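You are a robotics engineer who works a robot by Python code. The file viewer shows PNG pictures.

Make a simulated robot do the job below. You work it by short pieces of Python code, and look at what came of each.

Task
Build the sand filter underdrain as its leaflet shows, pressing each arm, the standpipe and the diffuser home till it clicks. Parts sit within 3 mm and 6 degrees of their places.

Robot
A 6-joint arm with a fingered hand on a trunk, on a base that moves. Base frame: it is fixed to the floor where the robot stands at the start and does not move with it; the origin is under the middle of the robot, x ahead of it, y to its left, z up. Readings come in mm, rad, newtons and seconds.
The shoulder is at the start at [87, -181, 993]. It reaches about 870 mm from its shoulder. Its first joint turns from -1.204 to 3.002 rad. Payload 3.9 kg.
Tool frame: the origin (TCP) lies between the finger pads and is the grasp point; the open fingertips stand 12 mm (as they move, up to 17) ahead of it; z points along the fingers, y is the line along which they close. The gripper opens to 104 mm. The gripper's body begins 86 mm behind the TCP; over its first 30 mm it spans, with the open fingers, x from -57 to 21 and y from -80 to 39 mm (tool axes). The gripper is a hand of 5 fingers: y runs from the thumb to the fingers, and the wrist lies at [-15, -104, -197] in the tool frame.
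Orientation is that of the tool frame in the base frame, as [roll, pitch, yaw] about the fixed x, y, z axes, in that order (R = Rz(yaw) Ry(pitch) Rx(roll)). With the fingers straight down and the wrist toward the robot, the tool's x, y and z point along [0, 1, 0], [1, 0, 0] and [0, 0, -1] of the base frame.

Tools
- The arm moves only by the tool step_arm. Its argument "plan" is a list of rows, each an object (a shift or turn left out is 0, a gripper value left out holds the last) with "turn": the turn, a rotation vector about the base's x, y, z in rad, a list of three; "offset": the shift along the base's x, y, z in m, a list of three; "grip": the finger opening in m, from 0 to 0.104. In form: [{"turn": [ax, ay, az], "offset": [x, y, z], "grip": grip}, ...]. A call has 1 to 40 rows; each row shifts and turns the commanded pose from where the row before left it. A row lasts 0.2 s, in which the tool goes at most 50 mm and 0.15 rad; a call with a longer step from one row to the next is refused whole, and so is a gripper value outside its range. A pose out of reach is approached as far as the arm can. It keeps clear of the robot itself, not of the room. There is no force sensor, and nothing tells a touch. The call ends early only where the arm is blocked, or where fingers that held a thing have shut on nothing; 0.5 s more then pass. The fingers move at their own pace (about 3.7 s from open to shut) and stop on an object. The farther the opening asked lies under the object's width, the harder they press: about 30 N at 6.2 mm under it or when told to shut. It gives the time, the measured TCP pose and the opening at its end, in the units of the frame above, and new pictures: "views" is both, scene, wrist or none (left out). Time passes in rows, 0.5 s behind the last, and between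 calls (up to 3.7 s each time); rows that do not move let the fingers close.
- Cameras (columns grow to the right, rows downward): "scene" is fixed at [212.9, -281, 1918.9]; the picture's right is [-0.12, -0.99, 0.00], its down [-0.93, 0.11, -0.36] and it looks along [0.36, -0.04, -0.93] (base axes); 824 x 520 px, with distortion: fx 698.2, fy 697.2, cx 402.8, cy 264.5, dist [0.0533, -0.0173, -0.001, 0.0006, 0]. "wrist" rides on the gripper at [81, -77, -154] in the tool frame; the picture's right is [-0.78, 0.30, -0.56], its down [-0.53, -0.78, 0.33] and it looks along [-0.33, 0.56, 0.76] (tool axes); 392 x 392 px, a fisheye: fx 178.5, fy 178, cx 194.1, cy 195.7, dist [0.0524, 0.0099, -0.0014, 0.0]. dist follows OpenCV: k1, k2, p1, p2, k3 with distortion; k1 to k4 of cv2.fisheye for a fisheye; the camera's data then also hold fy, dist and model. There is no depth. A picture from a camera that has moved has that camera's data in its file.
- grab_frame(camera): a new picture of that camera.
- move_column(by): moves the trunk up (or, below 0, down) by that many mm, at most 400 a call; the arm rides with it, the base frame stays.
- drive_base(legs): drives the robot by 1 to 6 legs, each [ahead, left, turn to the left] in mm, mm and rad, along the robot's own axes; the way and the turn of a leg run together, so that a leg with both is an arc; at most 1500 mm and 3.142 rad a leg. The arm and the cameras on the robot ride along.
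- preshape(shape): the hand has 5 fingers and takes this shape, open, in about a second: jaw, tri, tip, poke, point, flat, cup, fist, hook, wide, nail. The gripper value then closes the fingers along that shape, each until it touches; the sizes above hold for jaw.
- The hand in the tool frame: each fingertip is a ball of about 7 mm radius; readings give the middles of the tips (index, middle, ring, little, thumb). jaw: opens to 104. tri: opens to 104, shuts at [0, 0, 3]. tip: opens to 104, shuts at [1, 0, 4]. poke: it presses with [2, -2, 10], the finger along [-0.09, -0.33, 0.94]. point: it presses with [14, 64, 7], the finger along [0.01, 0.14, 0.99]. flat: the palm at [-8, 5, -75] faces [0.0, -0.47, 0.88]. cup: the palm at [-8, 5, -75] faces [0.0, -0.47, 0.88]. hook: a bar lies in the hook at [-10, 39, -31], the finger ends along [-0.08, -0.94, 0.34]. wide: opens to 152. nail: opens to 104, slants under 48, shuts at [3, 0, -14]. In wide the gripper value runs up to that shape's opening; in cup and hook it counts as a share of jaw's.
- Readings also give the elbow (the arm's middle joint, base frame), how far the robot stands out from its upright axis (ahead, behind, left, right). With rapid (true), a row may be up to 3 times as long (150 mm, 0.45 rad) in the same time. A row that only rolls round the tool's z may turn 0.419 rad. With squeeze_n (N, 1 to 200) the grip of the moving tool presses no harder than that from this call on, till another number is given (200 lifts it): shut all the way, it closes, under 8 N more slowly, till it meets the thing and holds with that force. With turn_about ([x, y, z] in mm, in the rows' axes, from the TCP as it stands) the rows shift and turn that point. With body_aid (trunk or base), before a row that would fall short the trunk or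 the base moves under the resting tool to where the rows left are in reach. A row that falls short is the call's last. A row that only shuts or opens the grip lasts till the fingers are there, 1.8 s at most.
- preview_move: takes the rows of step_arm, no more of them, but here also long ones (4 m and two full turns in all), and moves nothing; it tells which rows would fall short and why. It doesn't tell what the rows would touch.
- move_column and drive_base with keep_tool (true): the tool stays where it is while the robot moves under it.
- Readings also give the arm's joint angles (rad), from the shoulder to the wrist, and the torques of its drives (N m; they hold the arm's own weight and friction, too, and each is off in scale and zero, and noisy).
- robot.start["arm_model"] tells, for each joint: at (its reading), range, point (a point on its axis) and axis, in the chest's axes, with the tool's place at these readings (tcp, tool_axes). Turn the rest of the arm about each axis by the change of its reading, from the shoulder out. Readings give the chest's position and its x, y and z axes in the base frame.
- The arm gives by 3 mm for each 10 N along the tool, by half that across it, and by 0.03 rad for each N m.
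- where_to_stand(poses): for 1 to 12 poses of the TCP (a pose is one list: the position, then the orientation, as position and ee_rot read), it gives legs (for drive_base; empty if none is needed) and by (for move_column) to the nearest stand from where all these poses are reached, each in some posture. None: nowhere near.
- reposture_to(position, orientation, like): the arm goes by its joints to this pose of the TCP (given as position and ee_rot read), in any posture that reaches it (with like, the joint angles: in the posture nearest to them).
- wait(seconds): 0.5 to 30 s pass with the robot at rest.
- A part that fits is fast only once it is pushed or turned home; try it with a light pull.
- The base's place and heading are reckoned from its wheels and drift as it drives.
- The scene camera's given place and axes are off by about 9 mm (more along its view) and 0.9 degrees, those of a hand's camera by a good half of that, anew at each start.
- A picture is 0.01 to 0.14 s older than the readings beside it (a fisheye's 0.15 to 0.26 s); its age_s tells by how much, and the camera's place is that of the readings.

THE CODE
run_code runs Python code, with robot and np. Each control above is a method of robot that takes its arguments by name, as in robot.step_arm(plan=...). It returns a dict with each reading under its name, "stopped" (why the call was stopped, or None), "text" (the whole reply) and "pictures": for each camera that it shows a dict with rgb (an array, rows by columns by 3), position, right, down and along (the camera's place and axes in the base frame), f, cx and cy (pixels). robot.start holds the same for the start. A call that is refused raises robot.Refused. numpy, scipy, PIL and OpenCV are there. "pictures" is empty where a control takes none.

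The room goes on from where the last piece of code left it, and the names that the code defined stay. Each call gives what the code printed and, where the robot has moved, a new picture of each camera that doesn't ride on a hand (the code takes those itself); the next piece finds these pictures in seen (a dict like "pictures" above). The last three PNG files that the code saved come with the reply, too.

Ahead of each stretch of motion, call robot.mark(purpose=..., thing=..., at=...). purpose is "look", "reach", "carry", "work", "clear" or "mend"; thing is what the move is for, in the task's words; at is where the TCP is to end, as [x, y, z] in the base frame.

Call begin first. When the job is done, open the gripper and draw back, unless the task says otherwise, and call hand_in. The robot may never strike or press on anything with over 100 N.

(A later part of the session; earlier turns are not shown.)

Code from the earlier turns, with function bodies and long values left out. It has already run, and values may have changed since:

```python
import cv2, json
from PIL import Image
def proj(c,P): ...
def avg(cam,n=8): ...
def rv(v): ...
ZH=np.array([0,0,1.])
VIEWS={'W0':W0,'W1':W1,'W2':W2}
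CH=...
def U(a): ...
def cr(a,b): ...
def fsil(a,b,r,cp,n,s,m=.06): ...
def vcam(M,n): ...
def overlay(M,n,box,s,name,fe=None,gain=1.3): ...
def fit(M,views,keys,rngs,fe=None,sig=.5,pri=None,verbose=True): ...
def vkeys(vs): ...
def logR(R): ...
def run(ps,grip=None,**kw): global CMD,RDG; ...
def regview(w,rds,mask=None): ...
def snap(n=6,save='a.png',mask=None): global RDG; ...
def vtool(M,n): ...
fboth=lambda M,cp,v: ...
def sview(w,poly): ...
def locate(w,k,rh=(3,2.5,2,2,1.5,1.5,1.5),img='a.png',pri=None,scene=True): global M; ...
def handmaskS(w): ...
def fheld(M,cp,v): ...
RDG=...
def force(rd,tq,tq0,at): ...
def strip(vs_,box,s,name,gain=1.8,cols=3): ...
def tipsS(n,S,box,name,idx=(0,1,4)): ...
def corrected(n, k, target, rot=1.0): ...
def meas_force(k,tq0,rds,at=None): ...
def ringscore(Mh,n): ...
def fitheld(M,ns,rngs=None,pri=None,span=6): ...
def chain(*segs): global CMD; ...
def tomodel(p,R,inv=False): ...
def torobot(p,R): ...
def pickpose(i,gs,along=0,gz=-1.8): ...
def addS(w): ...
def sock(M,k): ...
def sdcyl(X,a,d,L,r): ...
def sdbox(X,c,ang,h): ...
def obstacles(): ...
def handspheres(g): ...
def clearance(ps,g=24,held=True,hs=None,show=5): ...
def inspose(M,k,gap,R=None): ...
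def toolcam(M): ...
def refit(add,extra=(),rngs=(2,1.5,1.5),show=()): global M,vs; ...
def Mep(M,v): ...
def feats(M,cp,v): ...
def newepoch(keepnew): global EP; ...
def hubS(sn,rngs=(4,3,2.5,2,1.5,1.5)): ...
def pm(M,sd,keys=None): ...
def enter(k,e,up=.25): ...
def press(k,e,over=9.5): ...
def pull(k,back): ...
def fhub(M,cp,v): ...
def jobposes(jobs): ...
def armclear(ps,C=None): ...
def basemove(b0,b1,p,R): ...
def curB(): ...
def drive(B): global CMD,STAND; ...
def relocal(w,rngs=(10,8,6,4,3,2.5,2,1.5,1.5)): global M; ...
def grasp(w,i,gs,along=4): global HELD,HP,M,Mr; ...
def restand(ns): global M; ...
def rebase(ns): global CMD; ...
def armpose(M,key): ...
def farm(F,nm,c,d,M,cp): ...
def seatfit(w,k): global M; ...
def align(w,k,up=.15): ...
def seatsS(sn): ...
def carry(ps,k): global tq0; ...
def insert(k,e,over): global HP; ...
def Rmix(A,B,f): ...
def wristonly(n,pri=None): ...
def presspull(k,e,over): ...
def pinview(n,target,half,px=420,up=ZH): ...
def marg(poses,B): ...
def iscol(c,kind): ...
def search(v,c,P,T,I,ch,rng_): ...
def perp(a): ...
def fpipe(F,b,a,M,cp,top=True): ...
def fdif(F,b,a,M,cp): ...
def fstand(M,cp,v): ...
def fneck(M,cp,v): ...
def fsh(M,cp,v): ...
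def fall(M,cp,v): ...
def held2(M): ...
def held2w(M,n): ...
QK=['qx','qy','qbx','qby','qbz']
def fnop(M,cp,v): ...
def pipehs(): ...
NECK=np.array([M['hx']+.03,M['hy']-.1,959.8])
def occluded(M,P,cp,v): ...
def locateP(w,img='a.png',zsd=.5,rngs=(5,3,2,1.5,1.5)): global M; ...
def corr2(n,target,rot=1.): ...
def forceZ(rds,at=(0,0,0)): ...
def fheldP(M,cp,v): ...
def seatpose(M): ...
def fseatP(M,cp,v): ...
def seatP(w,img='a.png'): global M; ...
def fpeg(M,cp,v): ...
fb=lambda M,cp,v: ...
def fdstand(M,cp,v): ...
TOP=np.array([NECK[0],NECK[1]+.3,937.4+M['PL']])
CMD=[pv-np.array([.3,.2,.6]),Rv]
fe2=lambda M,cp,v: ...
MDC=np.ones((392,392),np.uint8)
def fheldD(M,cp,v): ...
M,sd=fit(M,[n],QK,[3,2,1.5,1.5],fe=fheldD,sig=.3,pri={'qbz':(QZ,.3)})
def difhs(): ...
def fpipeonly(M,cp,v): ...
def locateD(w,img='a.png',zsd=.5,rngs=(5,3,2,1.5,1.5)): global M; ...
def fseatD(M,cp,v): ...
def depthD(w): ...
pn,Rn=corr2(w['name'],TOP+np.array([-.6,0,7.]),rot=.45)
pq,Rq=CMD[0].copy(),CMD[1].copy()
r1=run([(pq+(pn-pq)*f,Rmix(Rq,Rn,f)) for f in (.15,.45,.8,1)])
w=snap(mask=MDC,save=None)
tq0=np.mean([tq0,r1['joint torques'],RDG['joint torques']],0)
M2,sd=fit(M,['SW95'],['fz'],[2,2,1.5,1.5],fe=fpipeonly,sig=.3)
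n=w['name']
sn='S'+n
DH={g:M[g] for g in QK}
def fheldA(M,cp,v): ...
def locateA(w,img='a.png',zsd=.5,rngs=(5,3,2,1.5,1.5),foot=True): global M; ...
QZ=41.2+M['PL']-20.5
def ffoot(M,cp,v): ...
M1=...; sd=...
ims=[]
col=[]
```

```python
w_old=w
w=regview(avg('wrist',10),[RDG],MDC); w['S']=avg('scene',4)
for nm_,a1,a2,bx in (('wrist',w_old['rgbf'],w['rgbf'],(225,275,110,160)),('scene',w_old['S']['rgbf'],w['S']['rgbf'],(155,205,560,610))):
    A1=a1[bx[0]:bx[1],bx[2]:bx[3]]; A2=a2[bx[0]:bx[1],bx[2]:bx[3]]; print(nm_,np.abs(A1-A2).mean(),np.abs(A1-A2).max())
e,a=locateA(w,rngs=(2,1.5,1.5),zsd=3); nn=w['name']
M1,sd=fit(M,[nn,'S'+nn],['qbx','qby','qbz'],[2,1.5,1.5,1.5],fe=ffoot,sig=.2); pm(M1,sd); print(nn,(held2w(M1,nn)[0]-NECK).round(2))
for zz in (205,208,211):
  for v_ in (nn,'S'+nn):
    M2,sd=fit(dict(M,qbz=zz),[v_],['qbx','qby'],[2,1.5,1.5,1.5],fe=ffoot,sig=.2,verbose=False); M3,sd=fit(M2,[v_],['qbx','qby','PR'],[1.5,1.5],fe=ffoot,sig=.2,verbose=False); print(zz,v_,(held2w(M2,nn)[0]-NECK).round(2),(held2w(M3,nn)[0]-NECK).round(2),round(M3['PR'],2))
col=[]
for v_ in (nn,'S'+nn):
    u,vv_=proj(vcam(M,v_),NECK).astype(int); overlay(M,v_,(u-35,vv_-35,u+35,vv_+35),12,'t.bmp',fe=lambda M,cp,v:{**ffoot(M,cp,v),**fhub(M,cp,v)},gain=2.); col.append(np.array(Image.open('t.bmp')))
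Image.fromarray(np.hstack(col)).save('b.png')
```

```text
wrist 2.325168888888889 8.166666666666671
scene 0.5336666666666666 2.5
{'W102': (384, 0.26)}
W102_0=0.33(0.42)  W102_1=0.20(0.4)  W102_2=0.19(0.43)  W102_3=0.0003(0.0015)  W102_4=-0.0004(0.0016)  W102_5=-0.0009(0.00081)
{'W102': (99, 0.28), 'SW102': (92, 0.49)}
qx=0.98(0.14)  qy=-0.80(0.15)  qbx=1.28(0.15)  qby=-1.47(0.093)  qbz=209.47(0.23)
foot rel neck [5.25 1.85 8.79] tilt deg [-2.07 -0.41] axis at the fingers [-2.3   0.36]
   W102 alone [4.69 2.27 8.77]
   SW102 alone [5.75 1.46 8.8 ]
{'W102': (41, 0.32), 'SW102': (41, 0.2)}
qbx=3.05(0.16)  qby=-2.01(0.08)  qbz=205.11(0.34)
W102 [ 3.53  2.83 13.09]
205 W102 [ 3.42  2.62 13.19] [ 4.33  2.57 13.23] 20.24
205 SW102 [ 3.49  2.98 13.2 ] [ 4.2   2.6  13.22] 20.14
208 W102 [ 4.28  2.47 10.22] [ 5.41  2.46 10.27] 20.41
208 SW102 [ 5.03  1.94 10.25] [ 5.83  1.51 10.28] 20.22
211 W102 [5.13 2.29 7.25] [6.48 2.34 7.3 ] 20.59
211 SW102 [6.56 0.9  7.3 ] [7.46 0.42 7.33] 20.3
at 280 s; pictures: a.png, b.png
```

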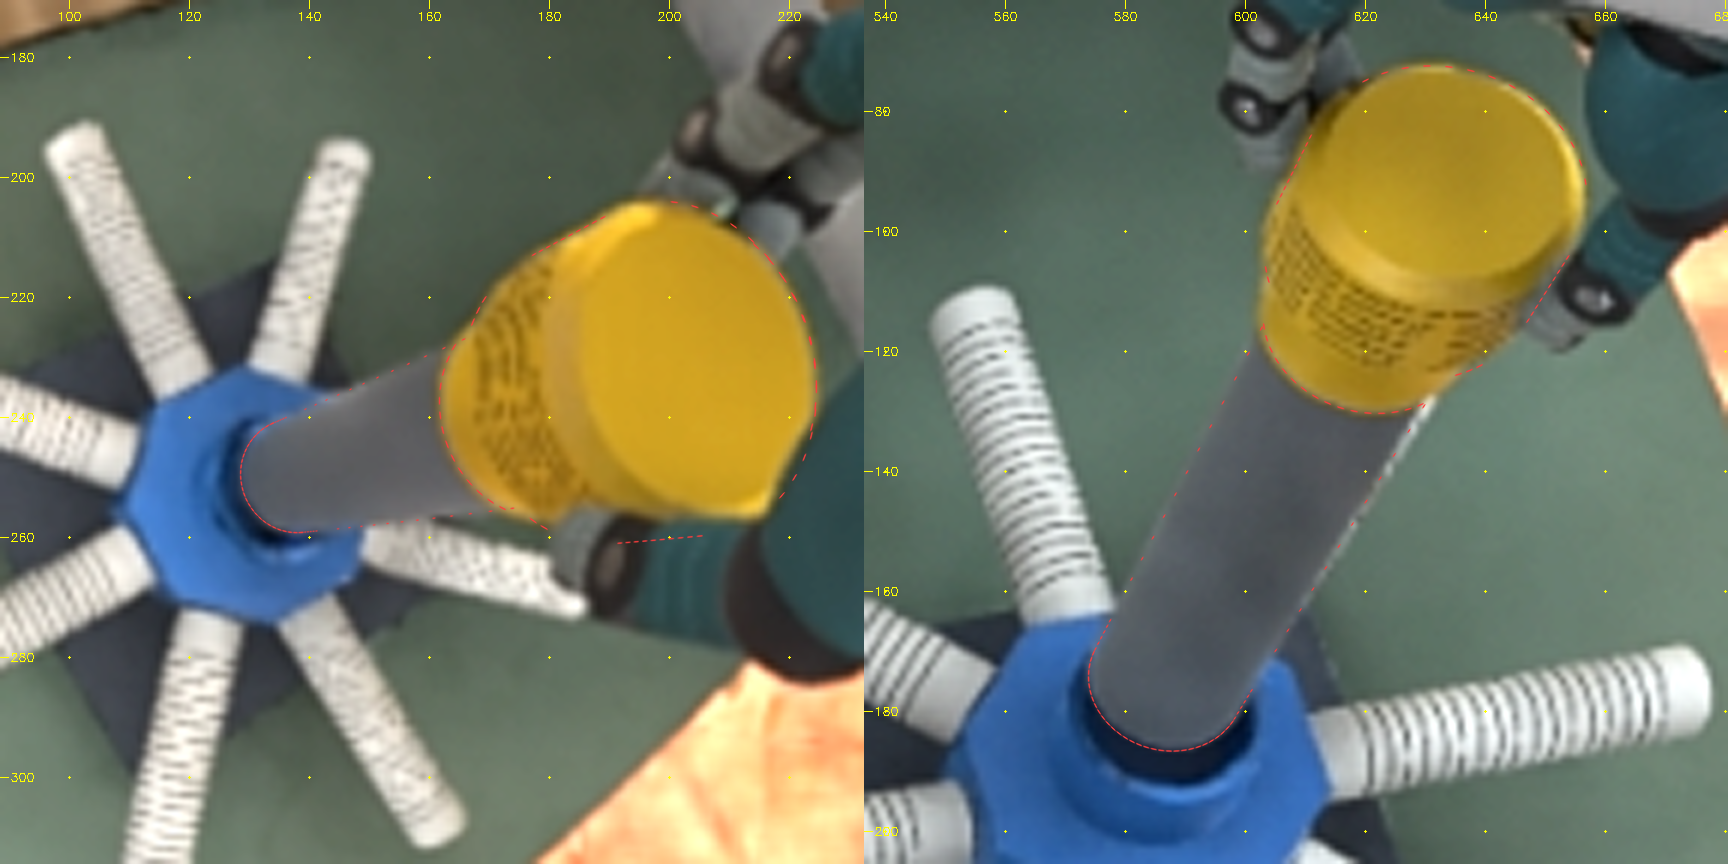

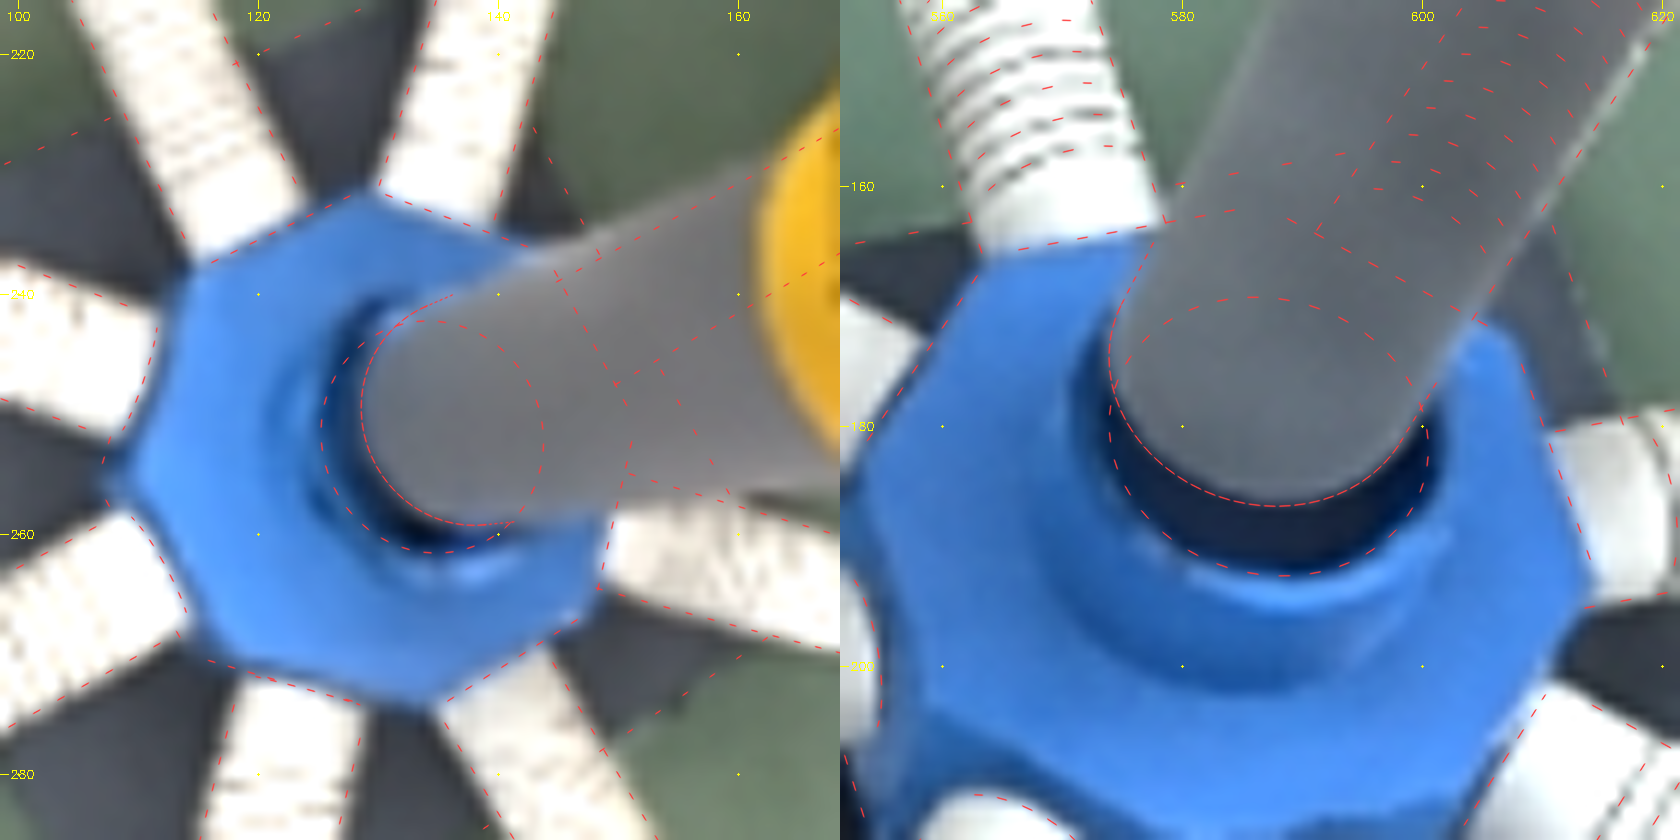

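```python
CH['RB']=(1,0,-.45)
_fheldP0=fheldP
def fheldP(M,cp,v):
    F=_fheldP0(M,cp,v)
    if v['name'][0]=='W':
        for k_ in ('Pb','Pl1','Pl-1'): F[k_]=('RB',F[k_][1])
    return F
QZ=210.7; M['qbz']=QZ
e,a=locateA(w,rngs=(2,1.5,1.5),zsd=.05,img=None)
for nn in ('W83','W84','W85'):
    M1=dict(M); M1.update(VIEWS[nn if nn!='W85' else 'W84']['held2']); M1['qbz']=160.6
    M1,sd=fit(M1,[nn],['qbx','qby'],[2,1.5,1.5,1.5],fe=ffoot,sig=.2,verbose=False); print(nn,(held2w(M1,nn)[0]-NECK).round(2))
pn,Rn=corr2(w['name'],NECK+ZH*3.5); pq,Rq=CMD[0].copy(),CMD[1].copy(); print(pn-pq,np.degrees(logR(Rn@Rq.T)))
robot.mark(purpose='mend',thing='standpipe',at=(pn-ZH*26).round().tolist())
r1=run([(pq+(pn-pq)*f,Rmix(Rq,Rn,f)) for f in (.25,.7,1)]); w=snap(mask=MDC,save=None); tq0=np.mean([w_old['rd']['joint torques'],r1['joint torques'],RDG['joint torques']],0)
e,a=locateA(w,rngs=(3,2,1.5,1.5),zsd=.05)
```

```text
{'W102': (387, 0.26)}
W102_0=0.33(0.42)  W102_1=0.21(0.4)  W102_2=0.18(0.43)  W102_3=0.0002(0.0015)  W102_4=-0.0004(0.0016)  W102_5=-0.0008(0.0008)
{'W102': (99, 0.3), 'SW102': (93, 0.64)}
qx=0.37(0.079)  qy=-0.10(0.093)  qbx=1.14(0.13)  qby=-1.56(0.095)  qbz=210.67(0.049)
foot rel neck [5.32 1.71 7.58] tilt deg [-1.82 -0.37] axis at the fingers [-1.37  0.36]
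   W102 alone [4.78 2.   7.56]
   SW102 alone [6.31 1.08 7.61]
W83 [0.47 3.04 6.65]
W84 [-0.   -1.27  4.26]
W85 [ 0.73 -0.52  0.05]
[ 1.369 -0.357 -3.978] [-0.367  1.82   0.   ]
t=280.4 stop=None p=[ 696.1 -625.4 1172.4] dp=[-1.   0.7 -0.6] dr=[-2. -4. -3.] g=43.7 q=[0.52, 1.129, 0.0, 1.644, 1.34, -1.489, -0.258] tq=[12.37, 12.21, 0.03, 3.73, -0.57, 0.84, -0.03] chest=[63.7, -309.5, 1340.8]
view W103 [ 696.2 -625.6 1172.7] dp [-0.9  0.5 -0.3] dr [-2. -4. -2.] g 43.7 tq [11.81, 12.33, 0.17, 3.91, -0.45, 1.0, 0.06]
{'W103': (366, 0.24)}
W103_0=-0.08(0.42)  W103_1=0.07(0.4)  W103_2=0.10(0.42)  W103_3=-0.0002(0.0015)  W103_4=0.0001(0.0016)  W103_5=0.0001(0.00079)
{'W103': (99, 0.48), 'SW103': (98, 0.53)}
qx=-0.08(0.084)  qy=0.13(0.098)  qbx=-0.51(0.14)  qby=-0.89(0.089)  qbz=210.67(0.049)
foot rel neck [ 1.62 -1.19  2.35] tilt deg [-0.44  0.32] axis at the fingers [ 0.02 -0.  ]
   W103 alone [ 1.04 -0.6   2.35]
   SW103 alone [ 2.27 -1.67  2.36]
at 281 s; pictures: scene, a.png
```

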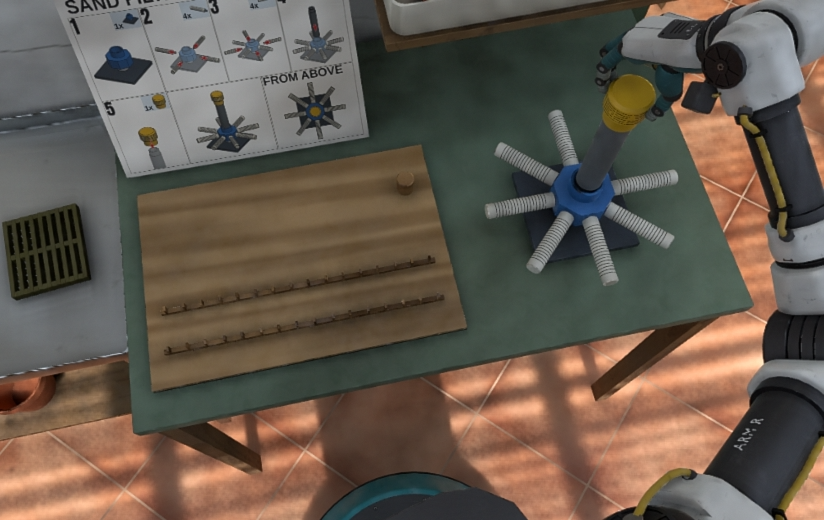

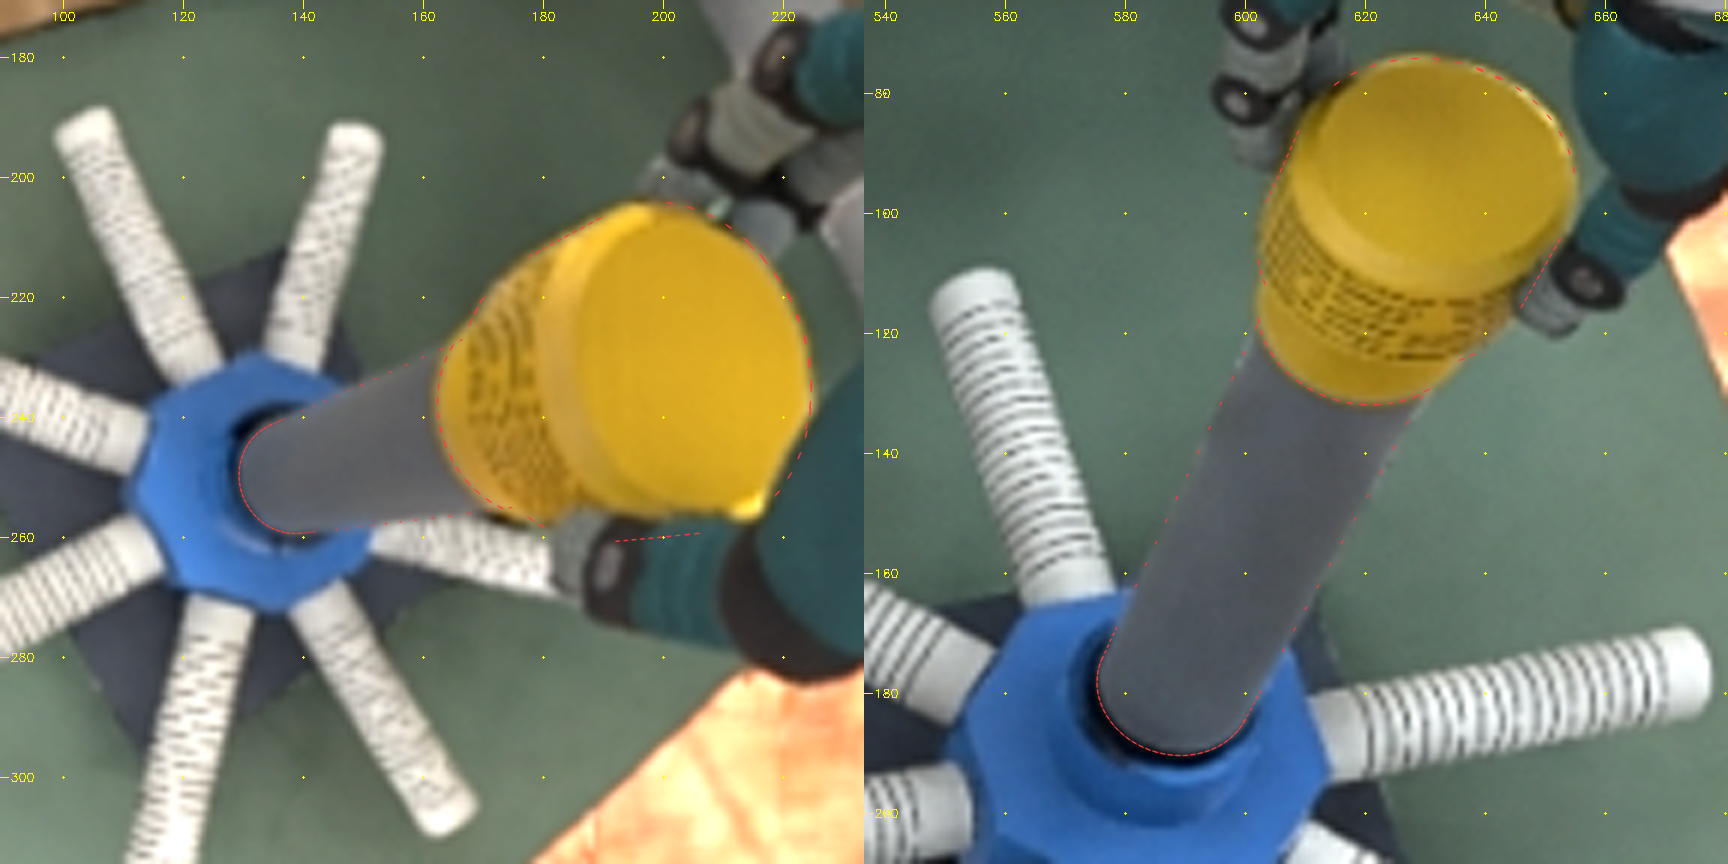

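```python
def flow(M,cp,v):
    b=np.array([NECK[0]+M['lx'],NECK[1]+M['ly'],966.]); return {f'Pl{q}':('RB' if v['name'][0]=='W' else 'R',fsil(b,b+ZH*16,M['PR'],cp,10,q,m=.02)) for q in (1,-1)}
for nn in ('W87','W89','W95','W96','W97','W98','W99','W100','W103'):
    o=[]
    for v_ in (nn,'S'+nn):
        VIEWS[v_]['cyl']=[]; cp=vcam(M,v_)['position']; r_=(NECK-cp)[:2]; r_/=np.linalg.norm(r_); l_=np.array([-r_[1],r_[0]])
        M1,sd=fit(dict(M,lx=0.,ly=0.),[v_],['lx','ly','PR'],[2,1.5,1.5],fe=flow,sig=.2,pri={'lx':(0,1.5),'ly':(0,1.5)},verbose=False); o+=[np.degrees(np.arctan2(r_[1],r_[0])),l_@[M1['lx'],M1['ly']],M1['PR']]
    print(nn,np.round(o,2))
col=[]
for v_ in ('W84','SW84','W103','SW103'):
    M1=dict(M); M1.update(VIEWS[v_.lstrip('S')]['held2'])
    u,vv_=proj(vcam(M,v_),NECK).astype(int); overlay(M1,v_,(u-20,vv_-20,u+20,vv_+20),11,'t.bmp',fe=lambda M,cp,v:{'hi':fhub(M,cp,v)['hi']},gain=2.); col.append(np.array(Image.open('t.bmp')))
Image.fromarray(np.hstack(col)).save('b.png')
```

```text
W87 [-34.78   0.06  20.22 -34.22   0.52  19.69]
W89 [-35.12   0.16  19.86 -34.22   0.1   19.9 ]
W95 [ -8.48   0.42  20.48 -34.22   0.26  19.77]
W96 [ -8.18   0.16  20.22 -34.22   0.29  19.8 ]
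W97 [ -8.54  -0.16  20.12 -34.22   0.07  19.91]
W98 [ -8.37   0.05  20.08 -34.22   0.06  19.94]
W99 [ -8.58   0.66  20.12 -34.22   0.96  19.83]
W100 [ -8.67   0.84  19.89 -34.22   0.98  19.81]
W103 [ -8.35  -0.56  20.66 -34.22  -0.29  19.86]
at 281 s; pictures: b.png
```

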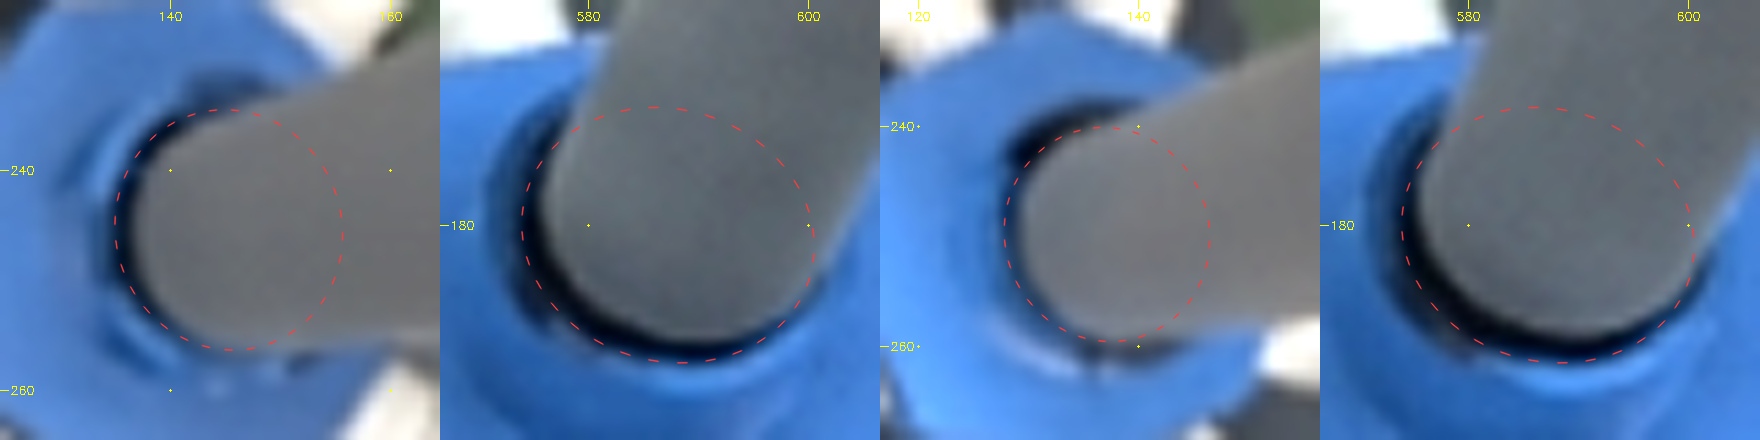

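```python
def lateral(nn):
    A_=[];b_=[]
    for v_ in (nn,'S'+nn):
        VIEWS[v_]['cyl']=[]; cp=vcam(M,v_)['position']; r_=(NECK-cp)[:2]; r_/=np.linalg.norm(r_); l_=np.array([-r_[1],r_[0]])
        M1,sd=fit(dict(M,lx=0.,ly=0.),[v_],['lx','ly','PR'],[2,1.5,1.5],fe=flow,sig=.2,pri={'lx':(0,1.5),'ly':(0,1.5)},verbose=False); A_.append(l_); b_.append(l_@[M1['lx'],M1['ly']]-.12)
    x=np.linalg.solve(A_,b_); print('lateral',np.round(b_,2),'->',x.round(2)); return x
def footstereo(nn):
    M1,sd=fit(M,[nn,'S'+nn],['qbx','qby','qbz'],[2,1.5,1.5,1.5],fe=ffoot,sig=.2,verbose=False); print('foot by stereo',(held2w(M1,nn)[0]-NECK).round(2),'qbz',round(M1['qbz'],1)); return held2w(M1,nn)[0]-NECK
footstereo('W103')
pq=CMD[0].copy(); dl=np.array([-.55,.75,0])
r1=run([(pq+dl*min(1,f*2)-ZH*3.8*f,CMD[1]) for f in (.3,.7,1)]); w=snap(mask=MDC,save=None); e,a=locateA(w,rngs=(2,1.5,1.5),zsd=.05); F=forceZ([r1,RDG]); lateral(w['name']); ef=footstereo(w['name'])
```

```text
foot by stereo [-0.36  0.06  7.58] qbz 205.4
t=281.8 stop=None p=[ 696.6 -624.9 1169.8] dp=[0.  0.4 0.6] dr=[-2. -4. -3.] g=43.7 q=[0.508, 1.133, 0.0, 1.648, 1.34, -1.477, -0.257] tq=[12.13, 12.31, -0.07, 3.37, -0.52, 0.87, 0.02] chest=[63.4, -309.8, 1340.8]
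view W104 [ 696.5 -624.9 1170.4] dp [-0.   0.4  1.2] dr [-2. -4. -2.] g 43.7 tq [11.71, 12.32, 0.02, 3.76, -0.5, 0.98, 0.03]
{'W104': (366, 0.23)}
W104_0=-0.45(0.42)  W104_1=-0.04(0.4)  W104_2=-0.30(0.42)  W104_3=-0.0007(0.0015)  W104_4=0.0011(0.0016)  W104_5=0.0000(0.00079)
{'W104': (99, 0.3), 'SW104': (99, 0.41)}
qx=0.09(0.078)  qy=-0.18(0.092)  qbx=-0.86(0.11)  qby=-0.77(0.089)  qbz=210.67(0.049)
foot rel neck [ 1.57 -0.87 -0.36] tilt deg [-0.54  0.39] axis at the fingers [-0.42  0.54]
   W104 alone [ 1.14 -0.6  -0.37]
   SW104 alone [ 2.05 -1.09 -0.36]
force on hand [-0.1 -0.1  0.3] sd [0.5 0.3 0.7] res [ 0.6 -0.5 -0.3 -0.1 -0.1  0.3]
lateral [-0.83 -0.24] -> [ 1.06 -1.  ]
foot by stereo [ 0.55 -0.22  2.48] qbz 207.8
at 282 s; pictures: scene, a.png
```

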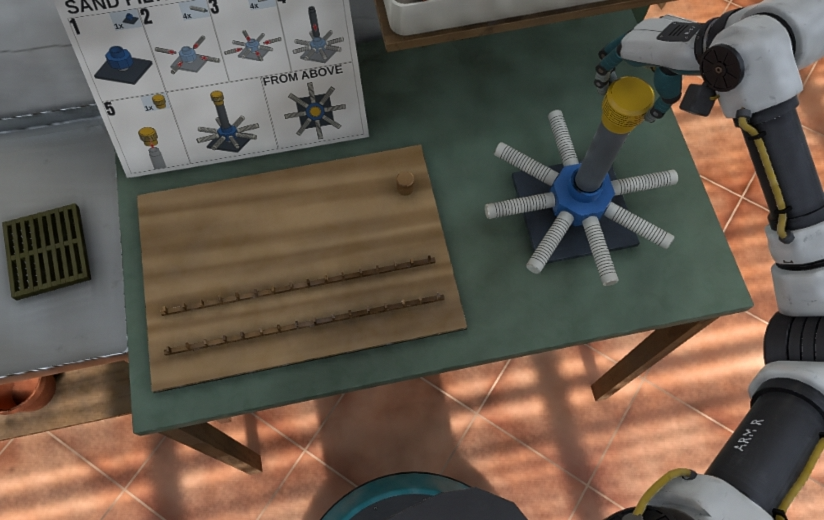

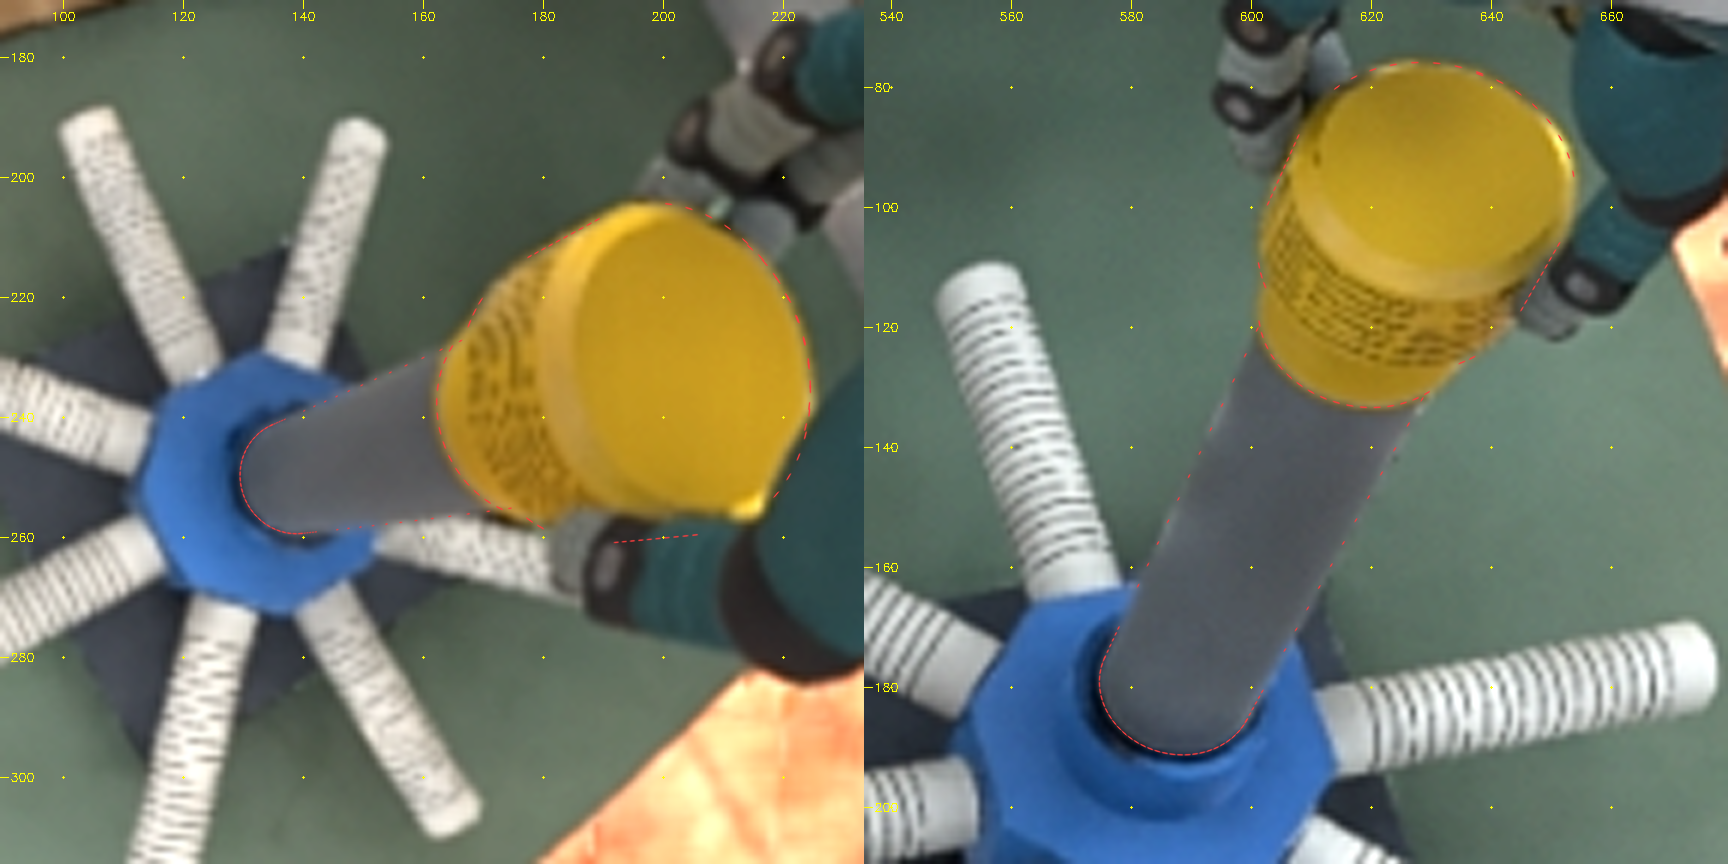

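```python
pq,Rq=CMD[0].copy(),CMD[1].copy(); Rn=rv(cr(-ZH,np.array([-1.1,.7,0])/210))@Rq; print((Rn-Rq)@[0,0,210])
r1=run([(pq,Rmix(Rq,Rn,.7)),(pq,Rn)]+[(pq-ZH*z_,Rn) for z_ in (1,3,5.5)]); w=snap(mask=MDC,save=None); e,a=locateA(w,rngs=(2,1.5,1.5),zsd=1,foot=False); F=forceZ([r1,RDG]); lateral(w['name'])
```

```text
[-1.1    0.7   -0.002]
t=283.7 stop=None p=[ 695.7 -626.  1163. ] dp=[-0.9 -0.7 -0.7] dr=[-2. -1. -4.] g=43.9 q=[0.499, 1.126, 0.0, 1.641, 1.34, -1.473, -0.262] tq=[11.98, 12.24, 0.18, 3.5, -0.56, 0.81, 0.02] chest=[63.5, -309.7, 1340.8]
view W105 [ 695.9 -625.9 1163. ] dp [-0.6 -0.6 -0.7] dr [-3. -0. -3.] g 43.9 tq [12.03, 12.15, 0.22, 3.97, -0.45, 0.87, 0.02]
{'W105': (369, 0.29)}
W105_0=-0.42(0.41)  W105_1=0.60(0.39)  W105_2=-0.42(0.41)  W105_3=-0.0000(0.0015)  W105_4=0.0005(0.0016)  W105_5=-0.0001(0.00082)
{'W105': (59, 0.3), 'SW105': (55, 0.45)}
qx=0.04(0.18)  qy=-0.11(0.18)  qbx=2.15(0.56)  qby=-2.21(0.4)  qbz=210.19(0.25)
foot rel neck [-3.78  0.79 -7.39] tilt deg [ 0.79 -0.17] axis at the fingers [-0.9   0.17]
force on hand [ 0.3 -0.1  0.3] sd [0.5 0.3 0.7] res [ 0.9 -1.   0.3 -0.3 -0.3 -0. ]
lateral [-0.85 -0.88] -> [-0.37 -0.81]
at 284 s; pictures: scene, a.png
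```

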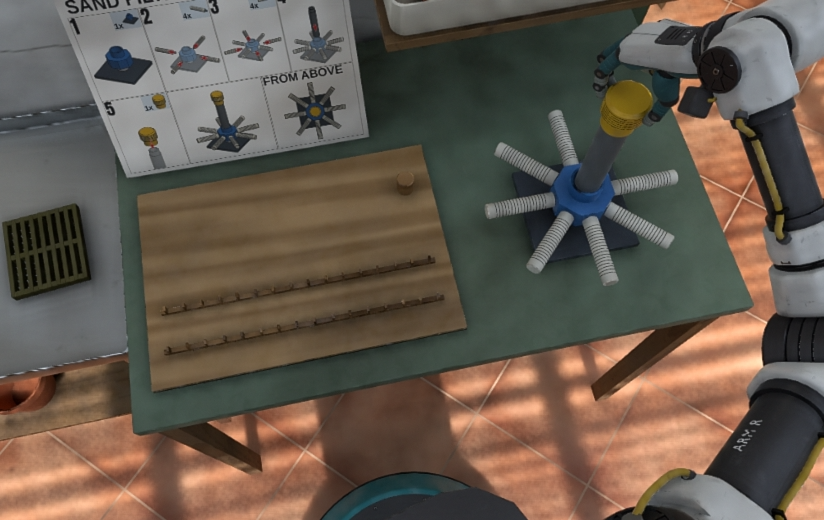

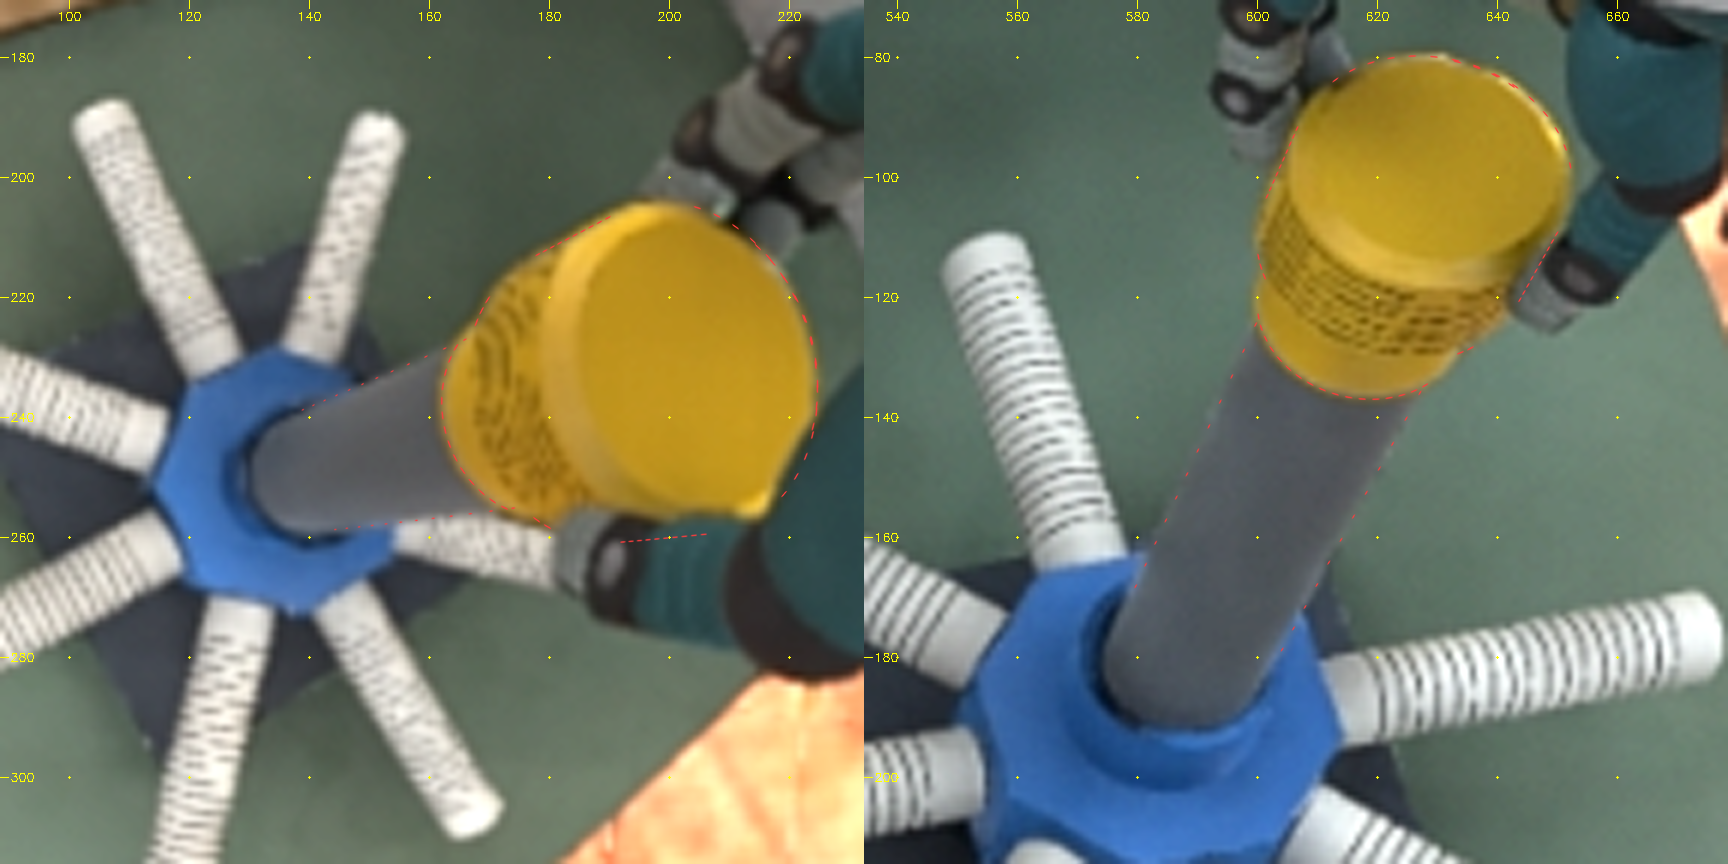

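```python
AH={g:M[g] for g in QK}; M.update(DH); QZ=41.2
def stateD(r1,img=None):
    global w
    w=snap(mask=MDC,save=None); w['capped']=w['S']['capped']=True; e,a=locateD(w,rngs=(3,2,1.5,1.5),zsd=3,img=img); F=forceZ([r1,RDG]); sn='S'+w['name']
    M1=dict(M,ox=0.,oy=0.,oz=e[2],oa=0.,ob=0.); M1,sd=fit(M1,[sn],['oz'],[3,2,1.5,1.5],fe=fseatD,sig=.3); print('depth by scene',round(M1['oz'],2),'TCP z',vtool(M,w['name'])[0][2].round(2)); lateral(w['name']); return M1['oz'],F
pq=CMD[0]+np.array([.5,.3,0]); D=pq[2]-1137.
robot.mark(purpose='mend',thing='standpipe',at=[696,-625,1146])
r1=run([(pq-ZH*x,CMD[1]) for x in (3,9,15,19,22,24.5,D)]); z1,F=stateD(r1,'a.png')
```

```text
t=285.9 stop=None p=[ 697.  -625.  1146.9] dp=[-0.1  0.   9.9] dr=[-5. -9. -3.] g=44.6 q=[0.449, 1.126, 0.0, 1.637, 1.333, -1.417, -0.278] tq=[3.22, 7.74, 0.07, 1.17, 0.34, -1.25, -0.09] chest=[60.8, -309.0, 1340.8]
view W106 [ 696.8 -625.2 1146.4] dp [-0.3 -0.1  9.4] dr [ -6. -10.  -5.] g 44.6 tq [3.14, 7.45, 0.01, 1.17, 0.22, -1.32, -0.13]
{'W106': (369, 0.25)}
W106_0=-0.57(0.42)  W106_1=-0.12(0.39)  W106_2=-0.11(0.44)  W106_3=0.0009(0.0016)  W106_4=0.0001(0.0017)  W106_5=-0.0010(0.00078)
{'W106': (407, 0.26)}
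W106_0=-0.45(0.4)  W106_1=-0.38(0.27)  W106_2=-0.22(0.44)  W106_3=0.0018(0.0012)  W106_4=0.0005(0.0017)  W106_5=-0.0009(0.00077)
{'W106': (41, 0.15), 'SW106': (36, 0.19)}
qx=-0.42(0.23)  qy=0.22(0.3)  qbx=0.30(0.22)  qby=-0.35(0.19)  qbz=39.84(0.3)
collar rel pipe top [  0.01  -0.27 -21.33] tilt deg [ 0.71 -0.32]
   W106 alone [ -0.01  -0.61 -21.33] [0.66 0.23] [-0.35  0.21  0.05 -0.57 39.84]
   SW106 alone [  0.01   0.28 -21.33] [ 0.88 -1.8 ] [-0.86  0.01  0.73  0.01 39.84]
force on hand [ 3.  -1.1 17.2] sd [0.5 0.3 0.7] res [-0.   0.8  0.1  0.9  0.1 -2.3]
{'SW106': (33, 0.16)}
depth by scene -20.83 TCP z 1146.21
lateral [-0.28 -0.12] -> [ 0.24 -0.31]
at 286 s; pictures: scene, a.png
```

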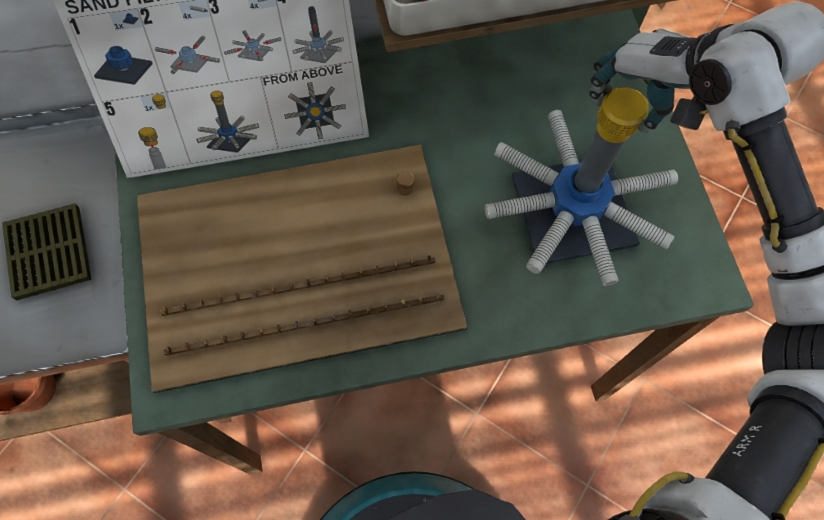

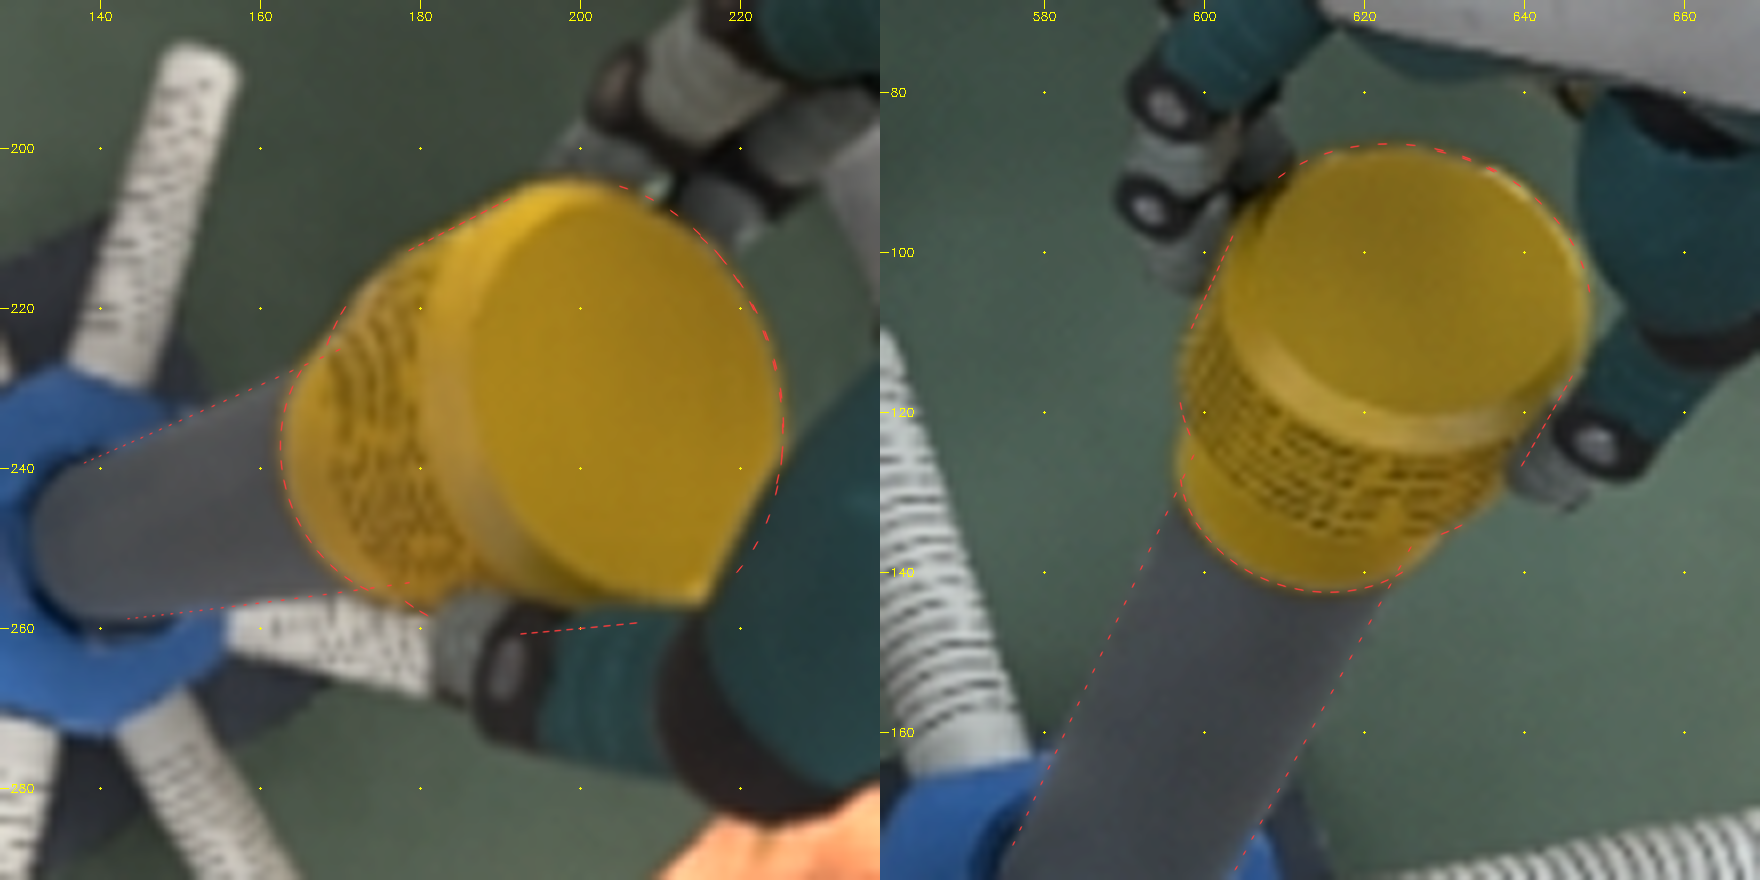

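```python
pq=CMD[0].copy()
r1=run([(pq+np.array([1,-.4,-4.])*f,CMD[1]) for f in (.5,1)]); z2,F=stateD(r1)
print('in-hand',M['qbz'])
```

```text
t=287.0 stop=None p=[ 697.2 -624.9 1146.7] dp=[-0.9  0.5 13.7] dr=[ -6. -12.  -5.] g=44.6 q=[0.457, 1.114, 0.0, 1.63, 1.321, -1.426, -0.283] tq=[2.01, 5.84, 0.04, 0.23, 0.17, -1.27, -0.18] chest=[60.2, -307.8, 1339.8]
view W107 [ 697.2 -625.1 1146.2] dp [-0.9  0.4 13.2] dr [ -6. -12.  -5.] g 44.6 tq [2.09, 6.17, -0.1, 0.76, 0.16, -1.19, -0.16]
{'W107': (370, 0.26)}
W107_0=-0.68(0.41)  W107_1=-0.31(0.38)  W107_2=-0.51(0.41)  W107_3=-0.0005(0.0016)  W107_4=0.0003(0.0017)  W107_5=-0.0007(0.00077)
{'W107': (409, 0.27)}
W107_0=-0.54(0.4)  W107_1=-0.51(0.26)  W107_2=-0.59(0.41)  W107_3=0.0002(0.0012)  W107_4=0.0008(0.0017)  W107_5=-0.0006(0.00076)
{'W107': (40, 0.2), 'SW107': (37, 0.28)}
qx=-0.50(0.22)  qy=0.41(0.28)  qbx=0.48(0.22)  qby=-0.73(0.2)  qbz=39.61(0.29)
collar rel pipe top [ -0.08  -0.46 -21.67] tilt deg [1.5 0. ]
   W107 alone [ -0.11  -0.72 -21.67] [1.07 0.43] [-0.27  0.18  0.3  -0.91 39.61]
   SW107 alone [  0.1    0.16 -21.66] [ 1.57 -1.72] [-1.09  0.22  0.84 -0.19 39.61]
force on hand [ 0.6 -1.2 21.2] sd [0.5 0.3 0.7] res [ 0.7 -0.1  0.8  0.6 -0.3 -2.6]
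{'SW107': (32, 0.21)}
depth by scene -20.68 TCP z 1145.64
lateral [-0.5  -0.05] -> [ 0.83 -0.63]
in-hand 39.60546361512122
at 288 s; pictures: scene
```

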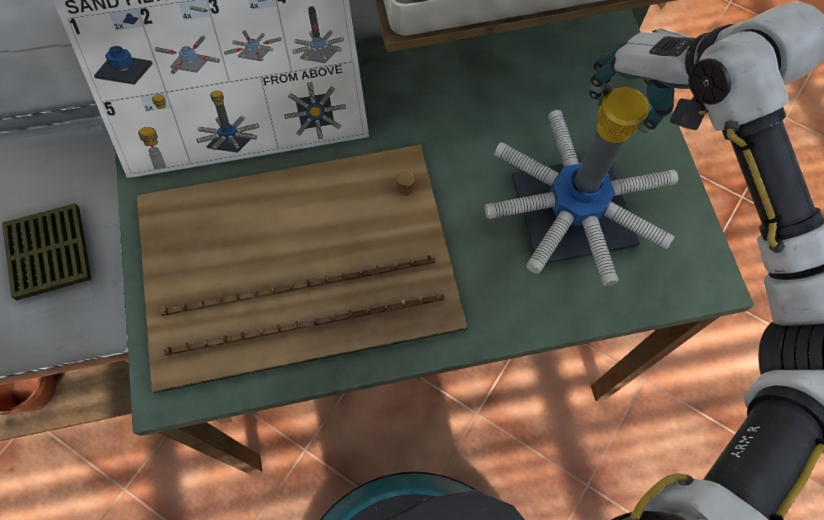

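```python
pq=CMD[0].copy(); pt=np.array([696.9,-625.,1152.2])
robot.mark(purpose='work',thing='standpipe',at=pt.round().tolist())
r1=run([(pq+(pt-pq)*f,CMD[1]) for f in (.22,.5,.72,.88,1)]); z3,F=stateD(r1,'a.png')
```

```text
t=289.0 stop=None p=[ 696.7 -627.3 1152.7] dp=[-0.2 -2.3  0.5] dr=[-2.  1. -3.] g=44.6 q=[0.475, 1.127, 0.0, 1.637, 1.34, -1.45, -0.271] tq=[12.37, 12.77, 0.05, 3.46, -0.56, 0.83, 0.01] chest=[63.6, -309.2, 1340.4]
view W108 [ 696.6 -626.8 1152.8] dp [-0.3 -1.8  0.6] dr [-3.  1. -2.] g 44.6 tq [11.58, 12.71, 0.0, 3.85, -0.49, 0.94, 0.05]
{'W108': (372, 0.22)}
W108_0=-0.32(0.43)  W108_1=0.49(0.4)  W108_2=0.76(0.43)  W108_3=0.0004(0.0016)  W108_4=0.0004(0.0017)  W108_5=0.0008(0.00077)
{'W108': (411, 0.23)}
W108_0=-0.11(0.42)  W108_1=0.79(0.26)  W108_2=0.65(0.43)  W108_3=-0.0006(0.0012)  W108_4=0.0010(0.0017)  W108_5=0.0008(0.00077)
{'W108': (40, 0.14), 'SW108': (41, 0.19)}
qx=-0.16(0.21)  qy=0.35(0.27)  qbx=0.67(0.22)  qby=-1.01(0.18)  qbz=40.36(0.27)
collar rel pipe top [ -1.04  -0.87 -14.6 ] tilt deg [2.27 0.26]
   W108 alone [ -0.77  -0.59 -14.6 ] [ 0.98 -0.15] [ 0.25 -0.15  0.71 -0.62 40.36]
   SW108 alone [ -1.21  -0.71 -14.6 ] [ 3.12 -0.53] [-0.73  0.42  0.91 -1.04 40.36]
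force on hand [ 0.4  0.1 -0.4] sd [0.5 0.3 0.7] res [ 0.2 -0.1 -0.3 -0.  -0.   0.3]
{'SW108': (33, 0.41)}
depth by scene -13.86 TCP z 1153.45
lateral [-0.82 -0.73] -> [-0.1  -0.81]
at 290 s; pictures: scene, a.png
```

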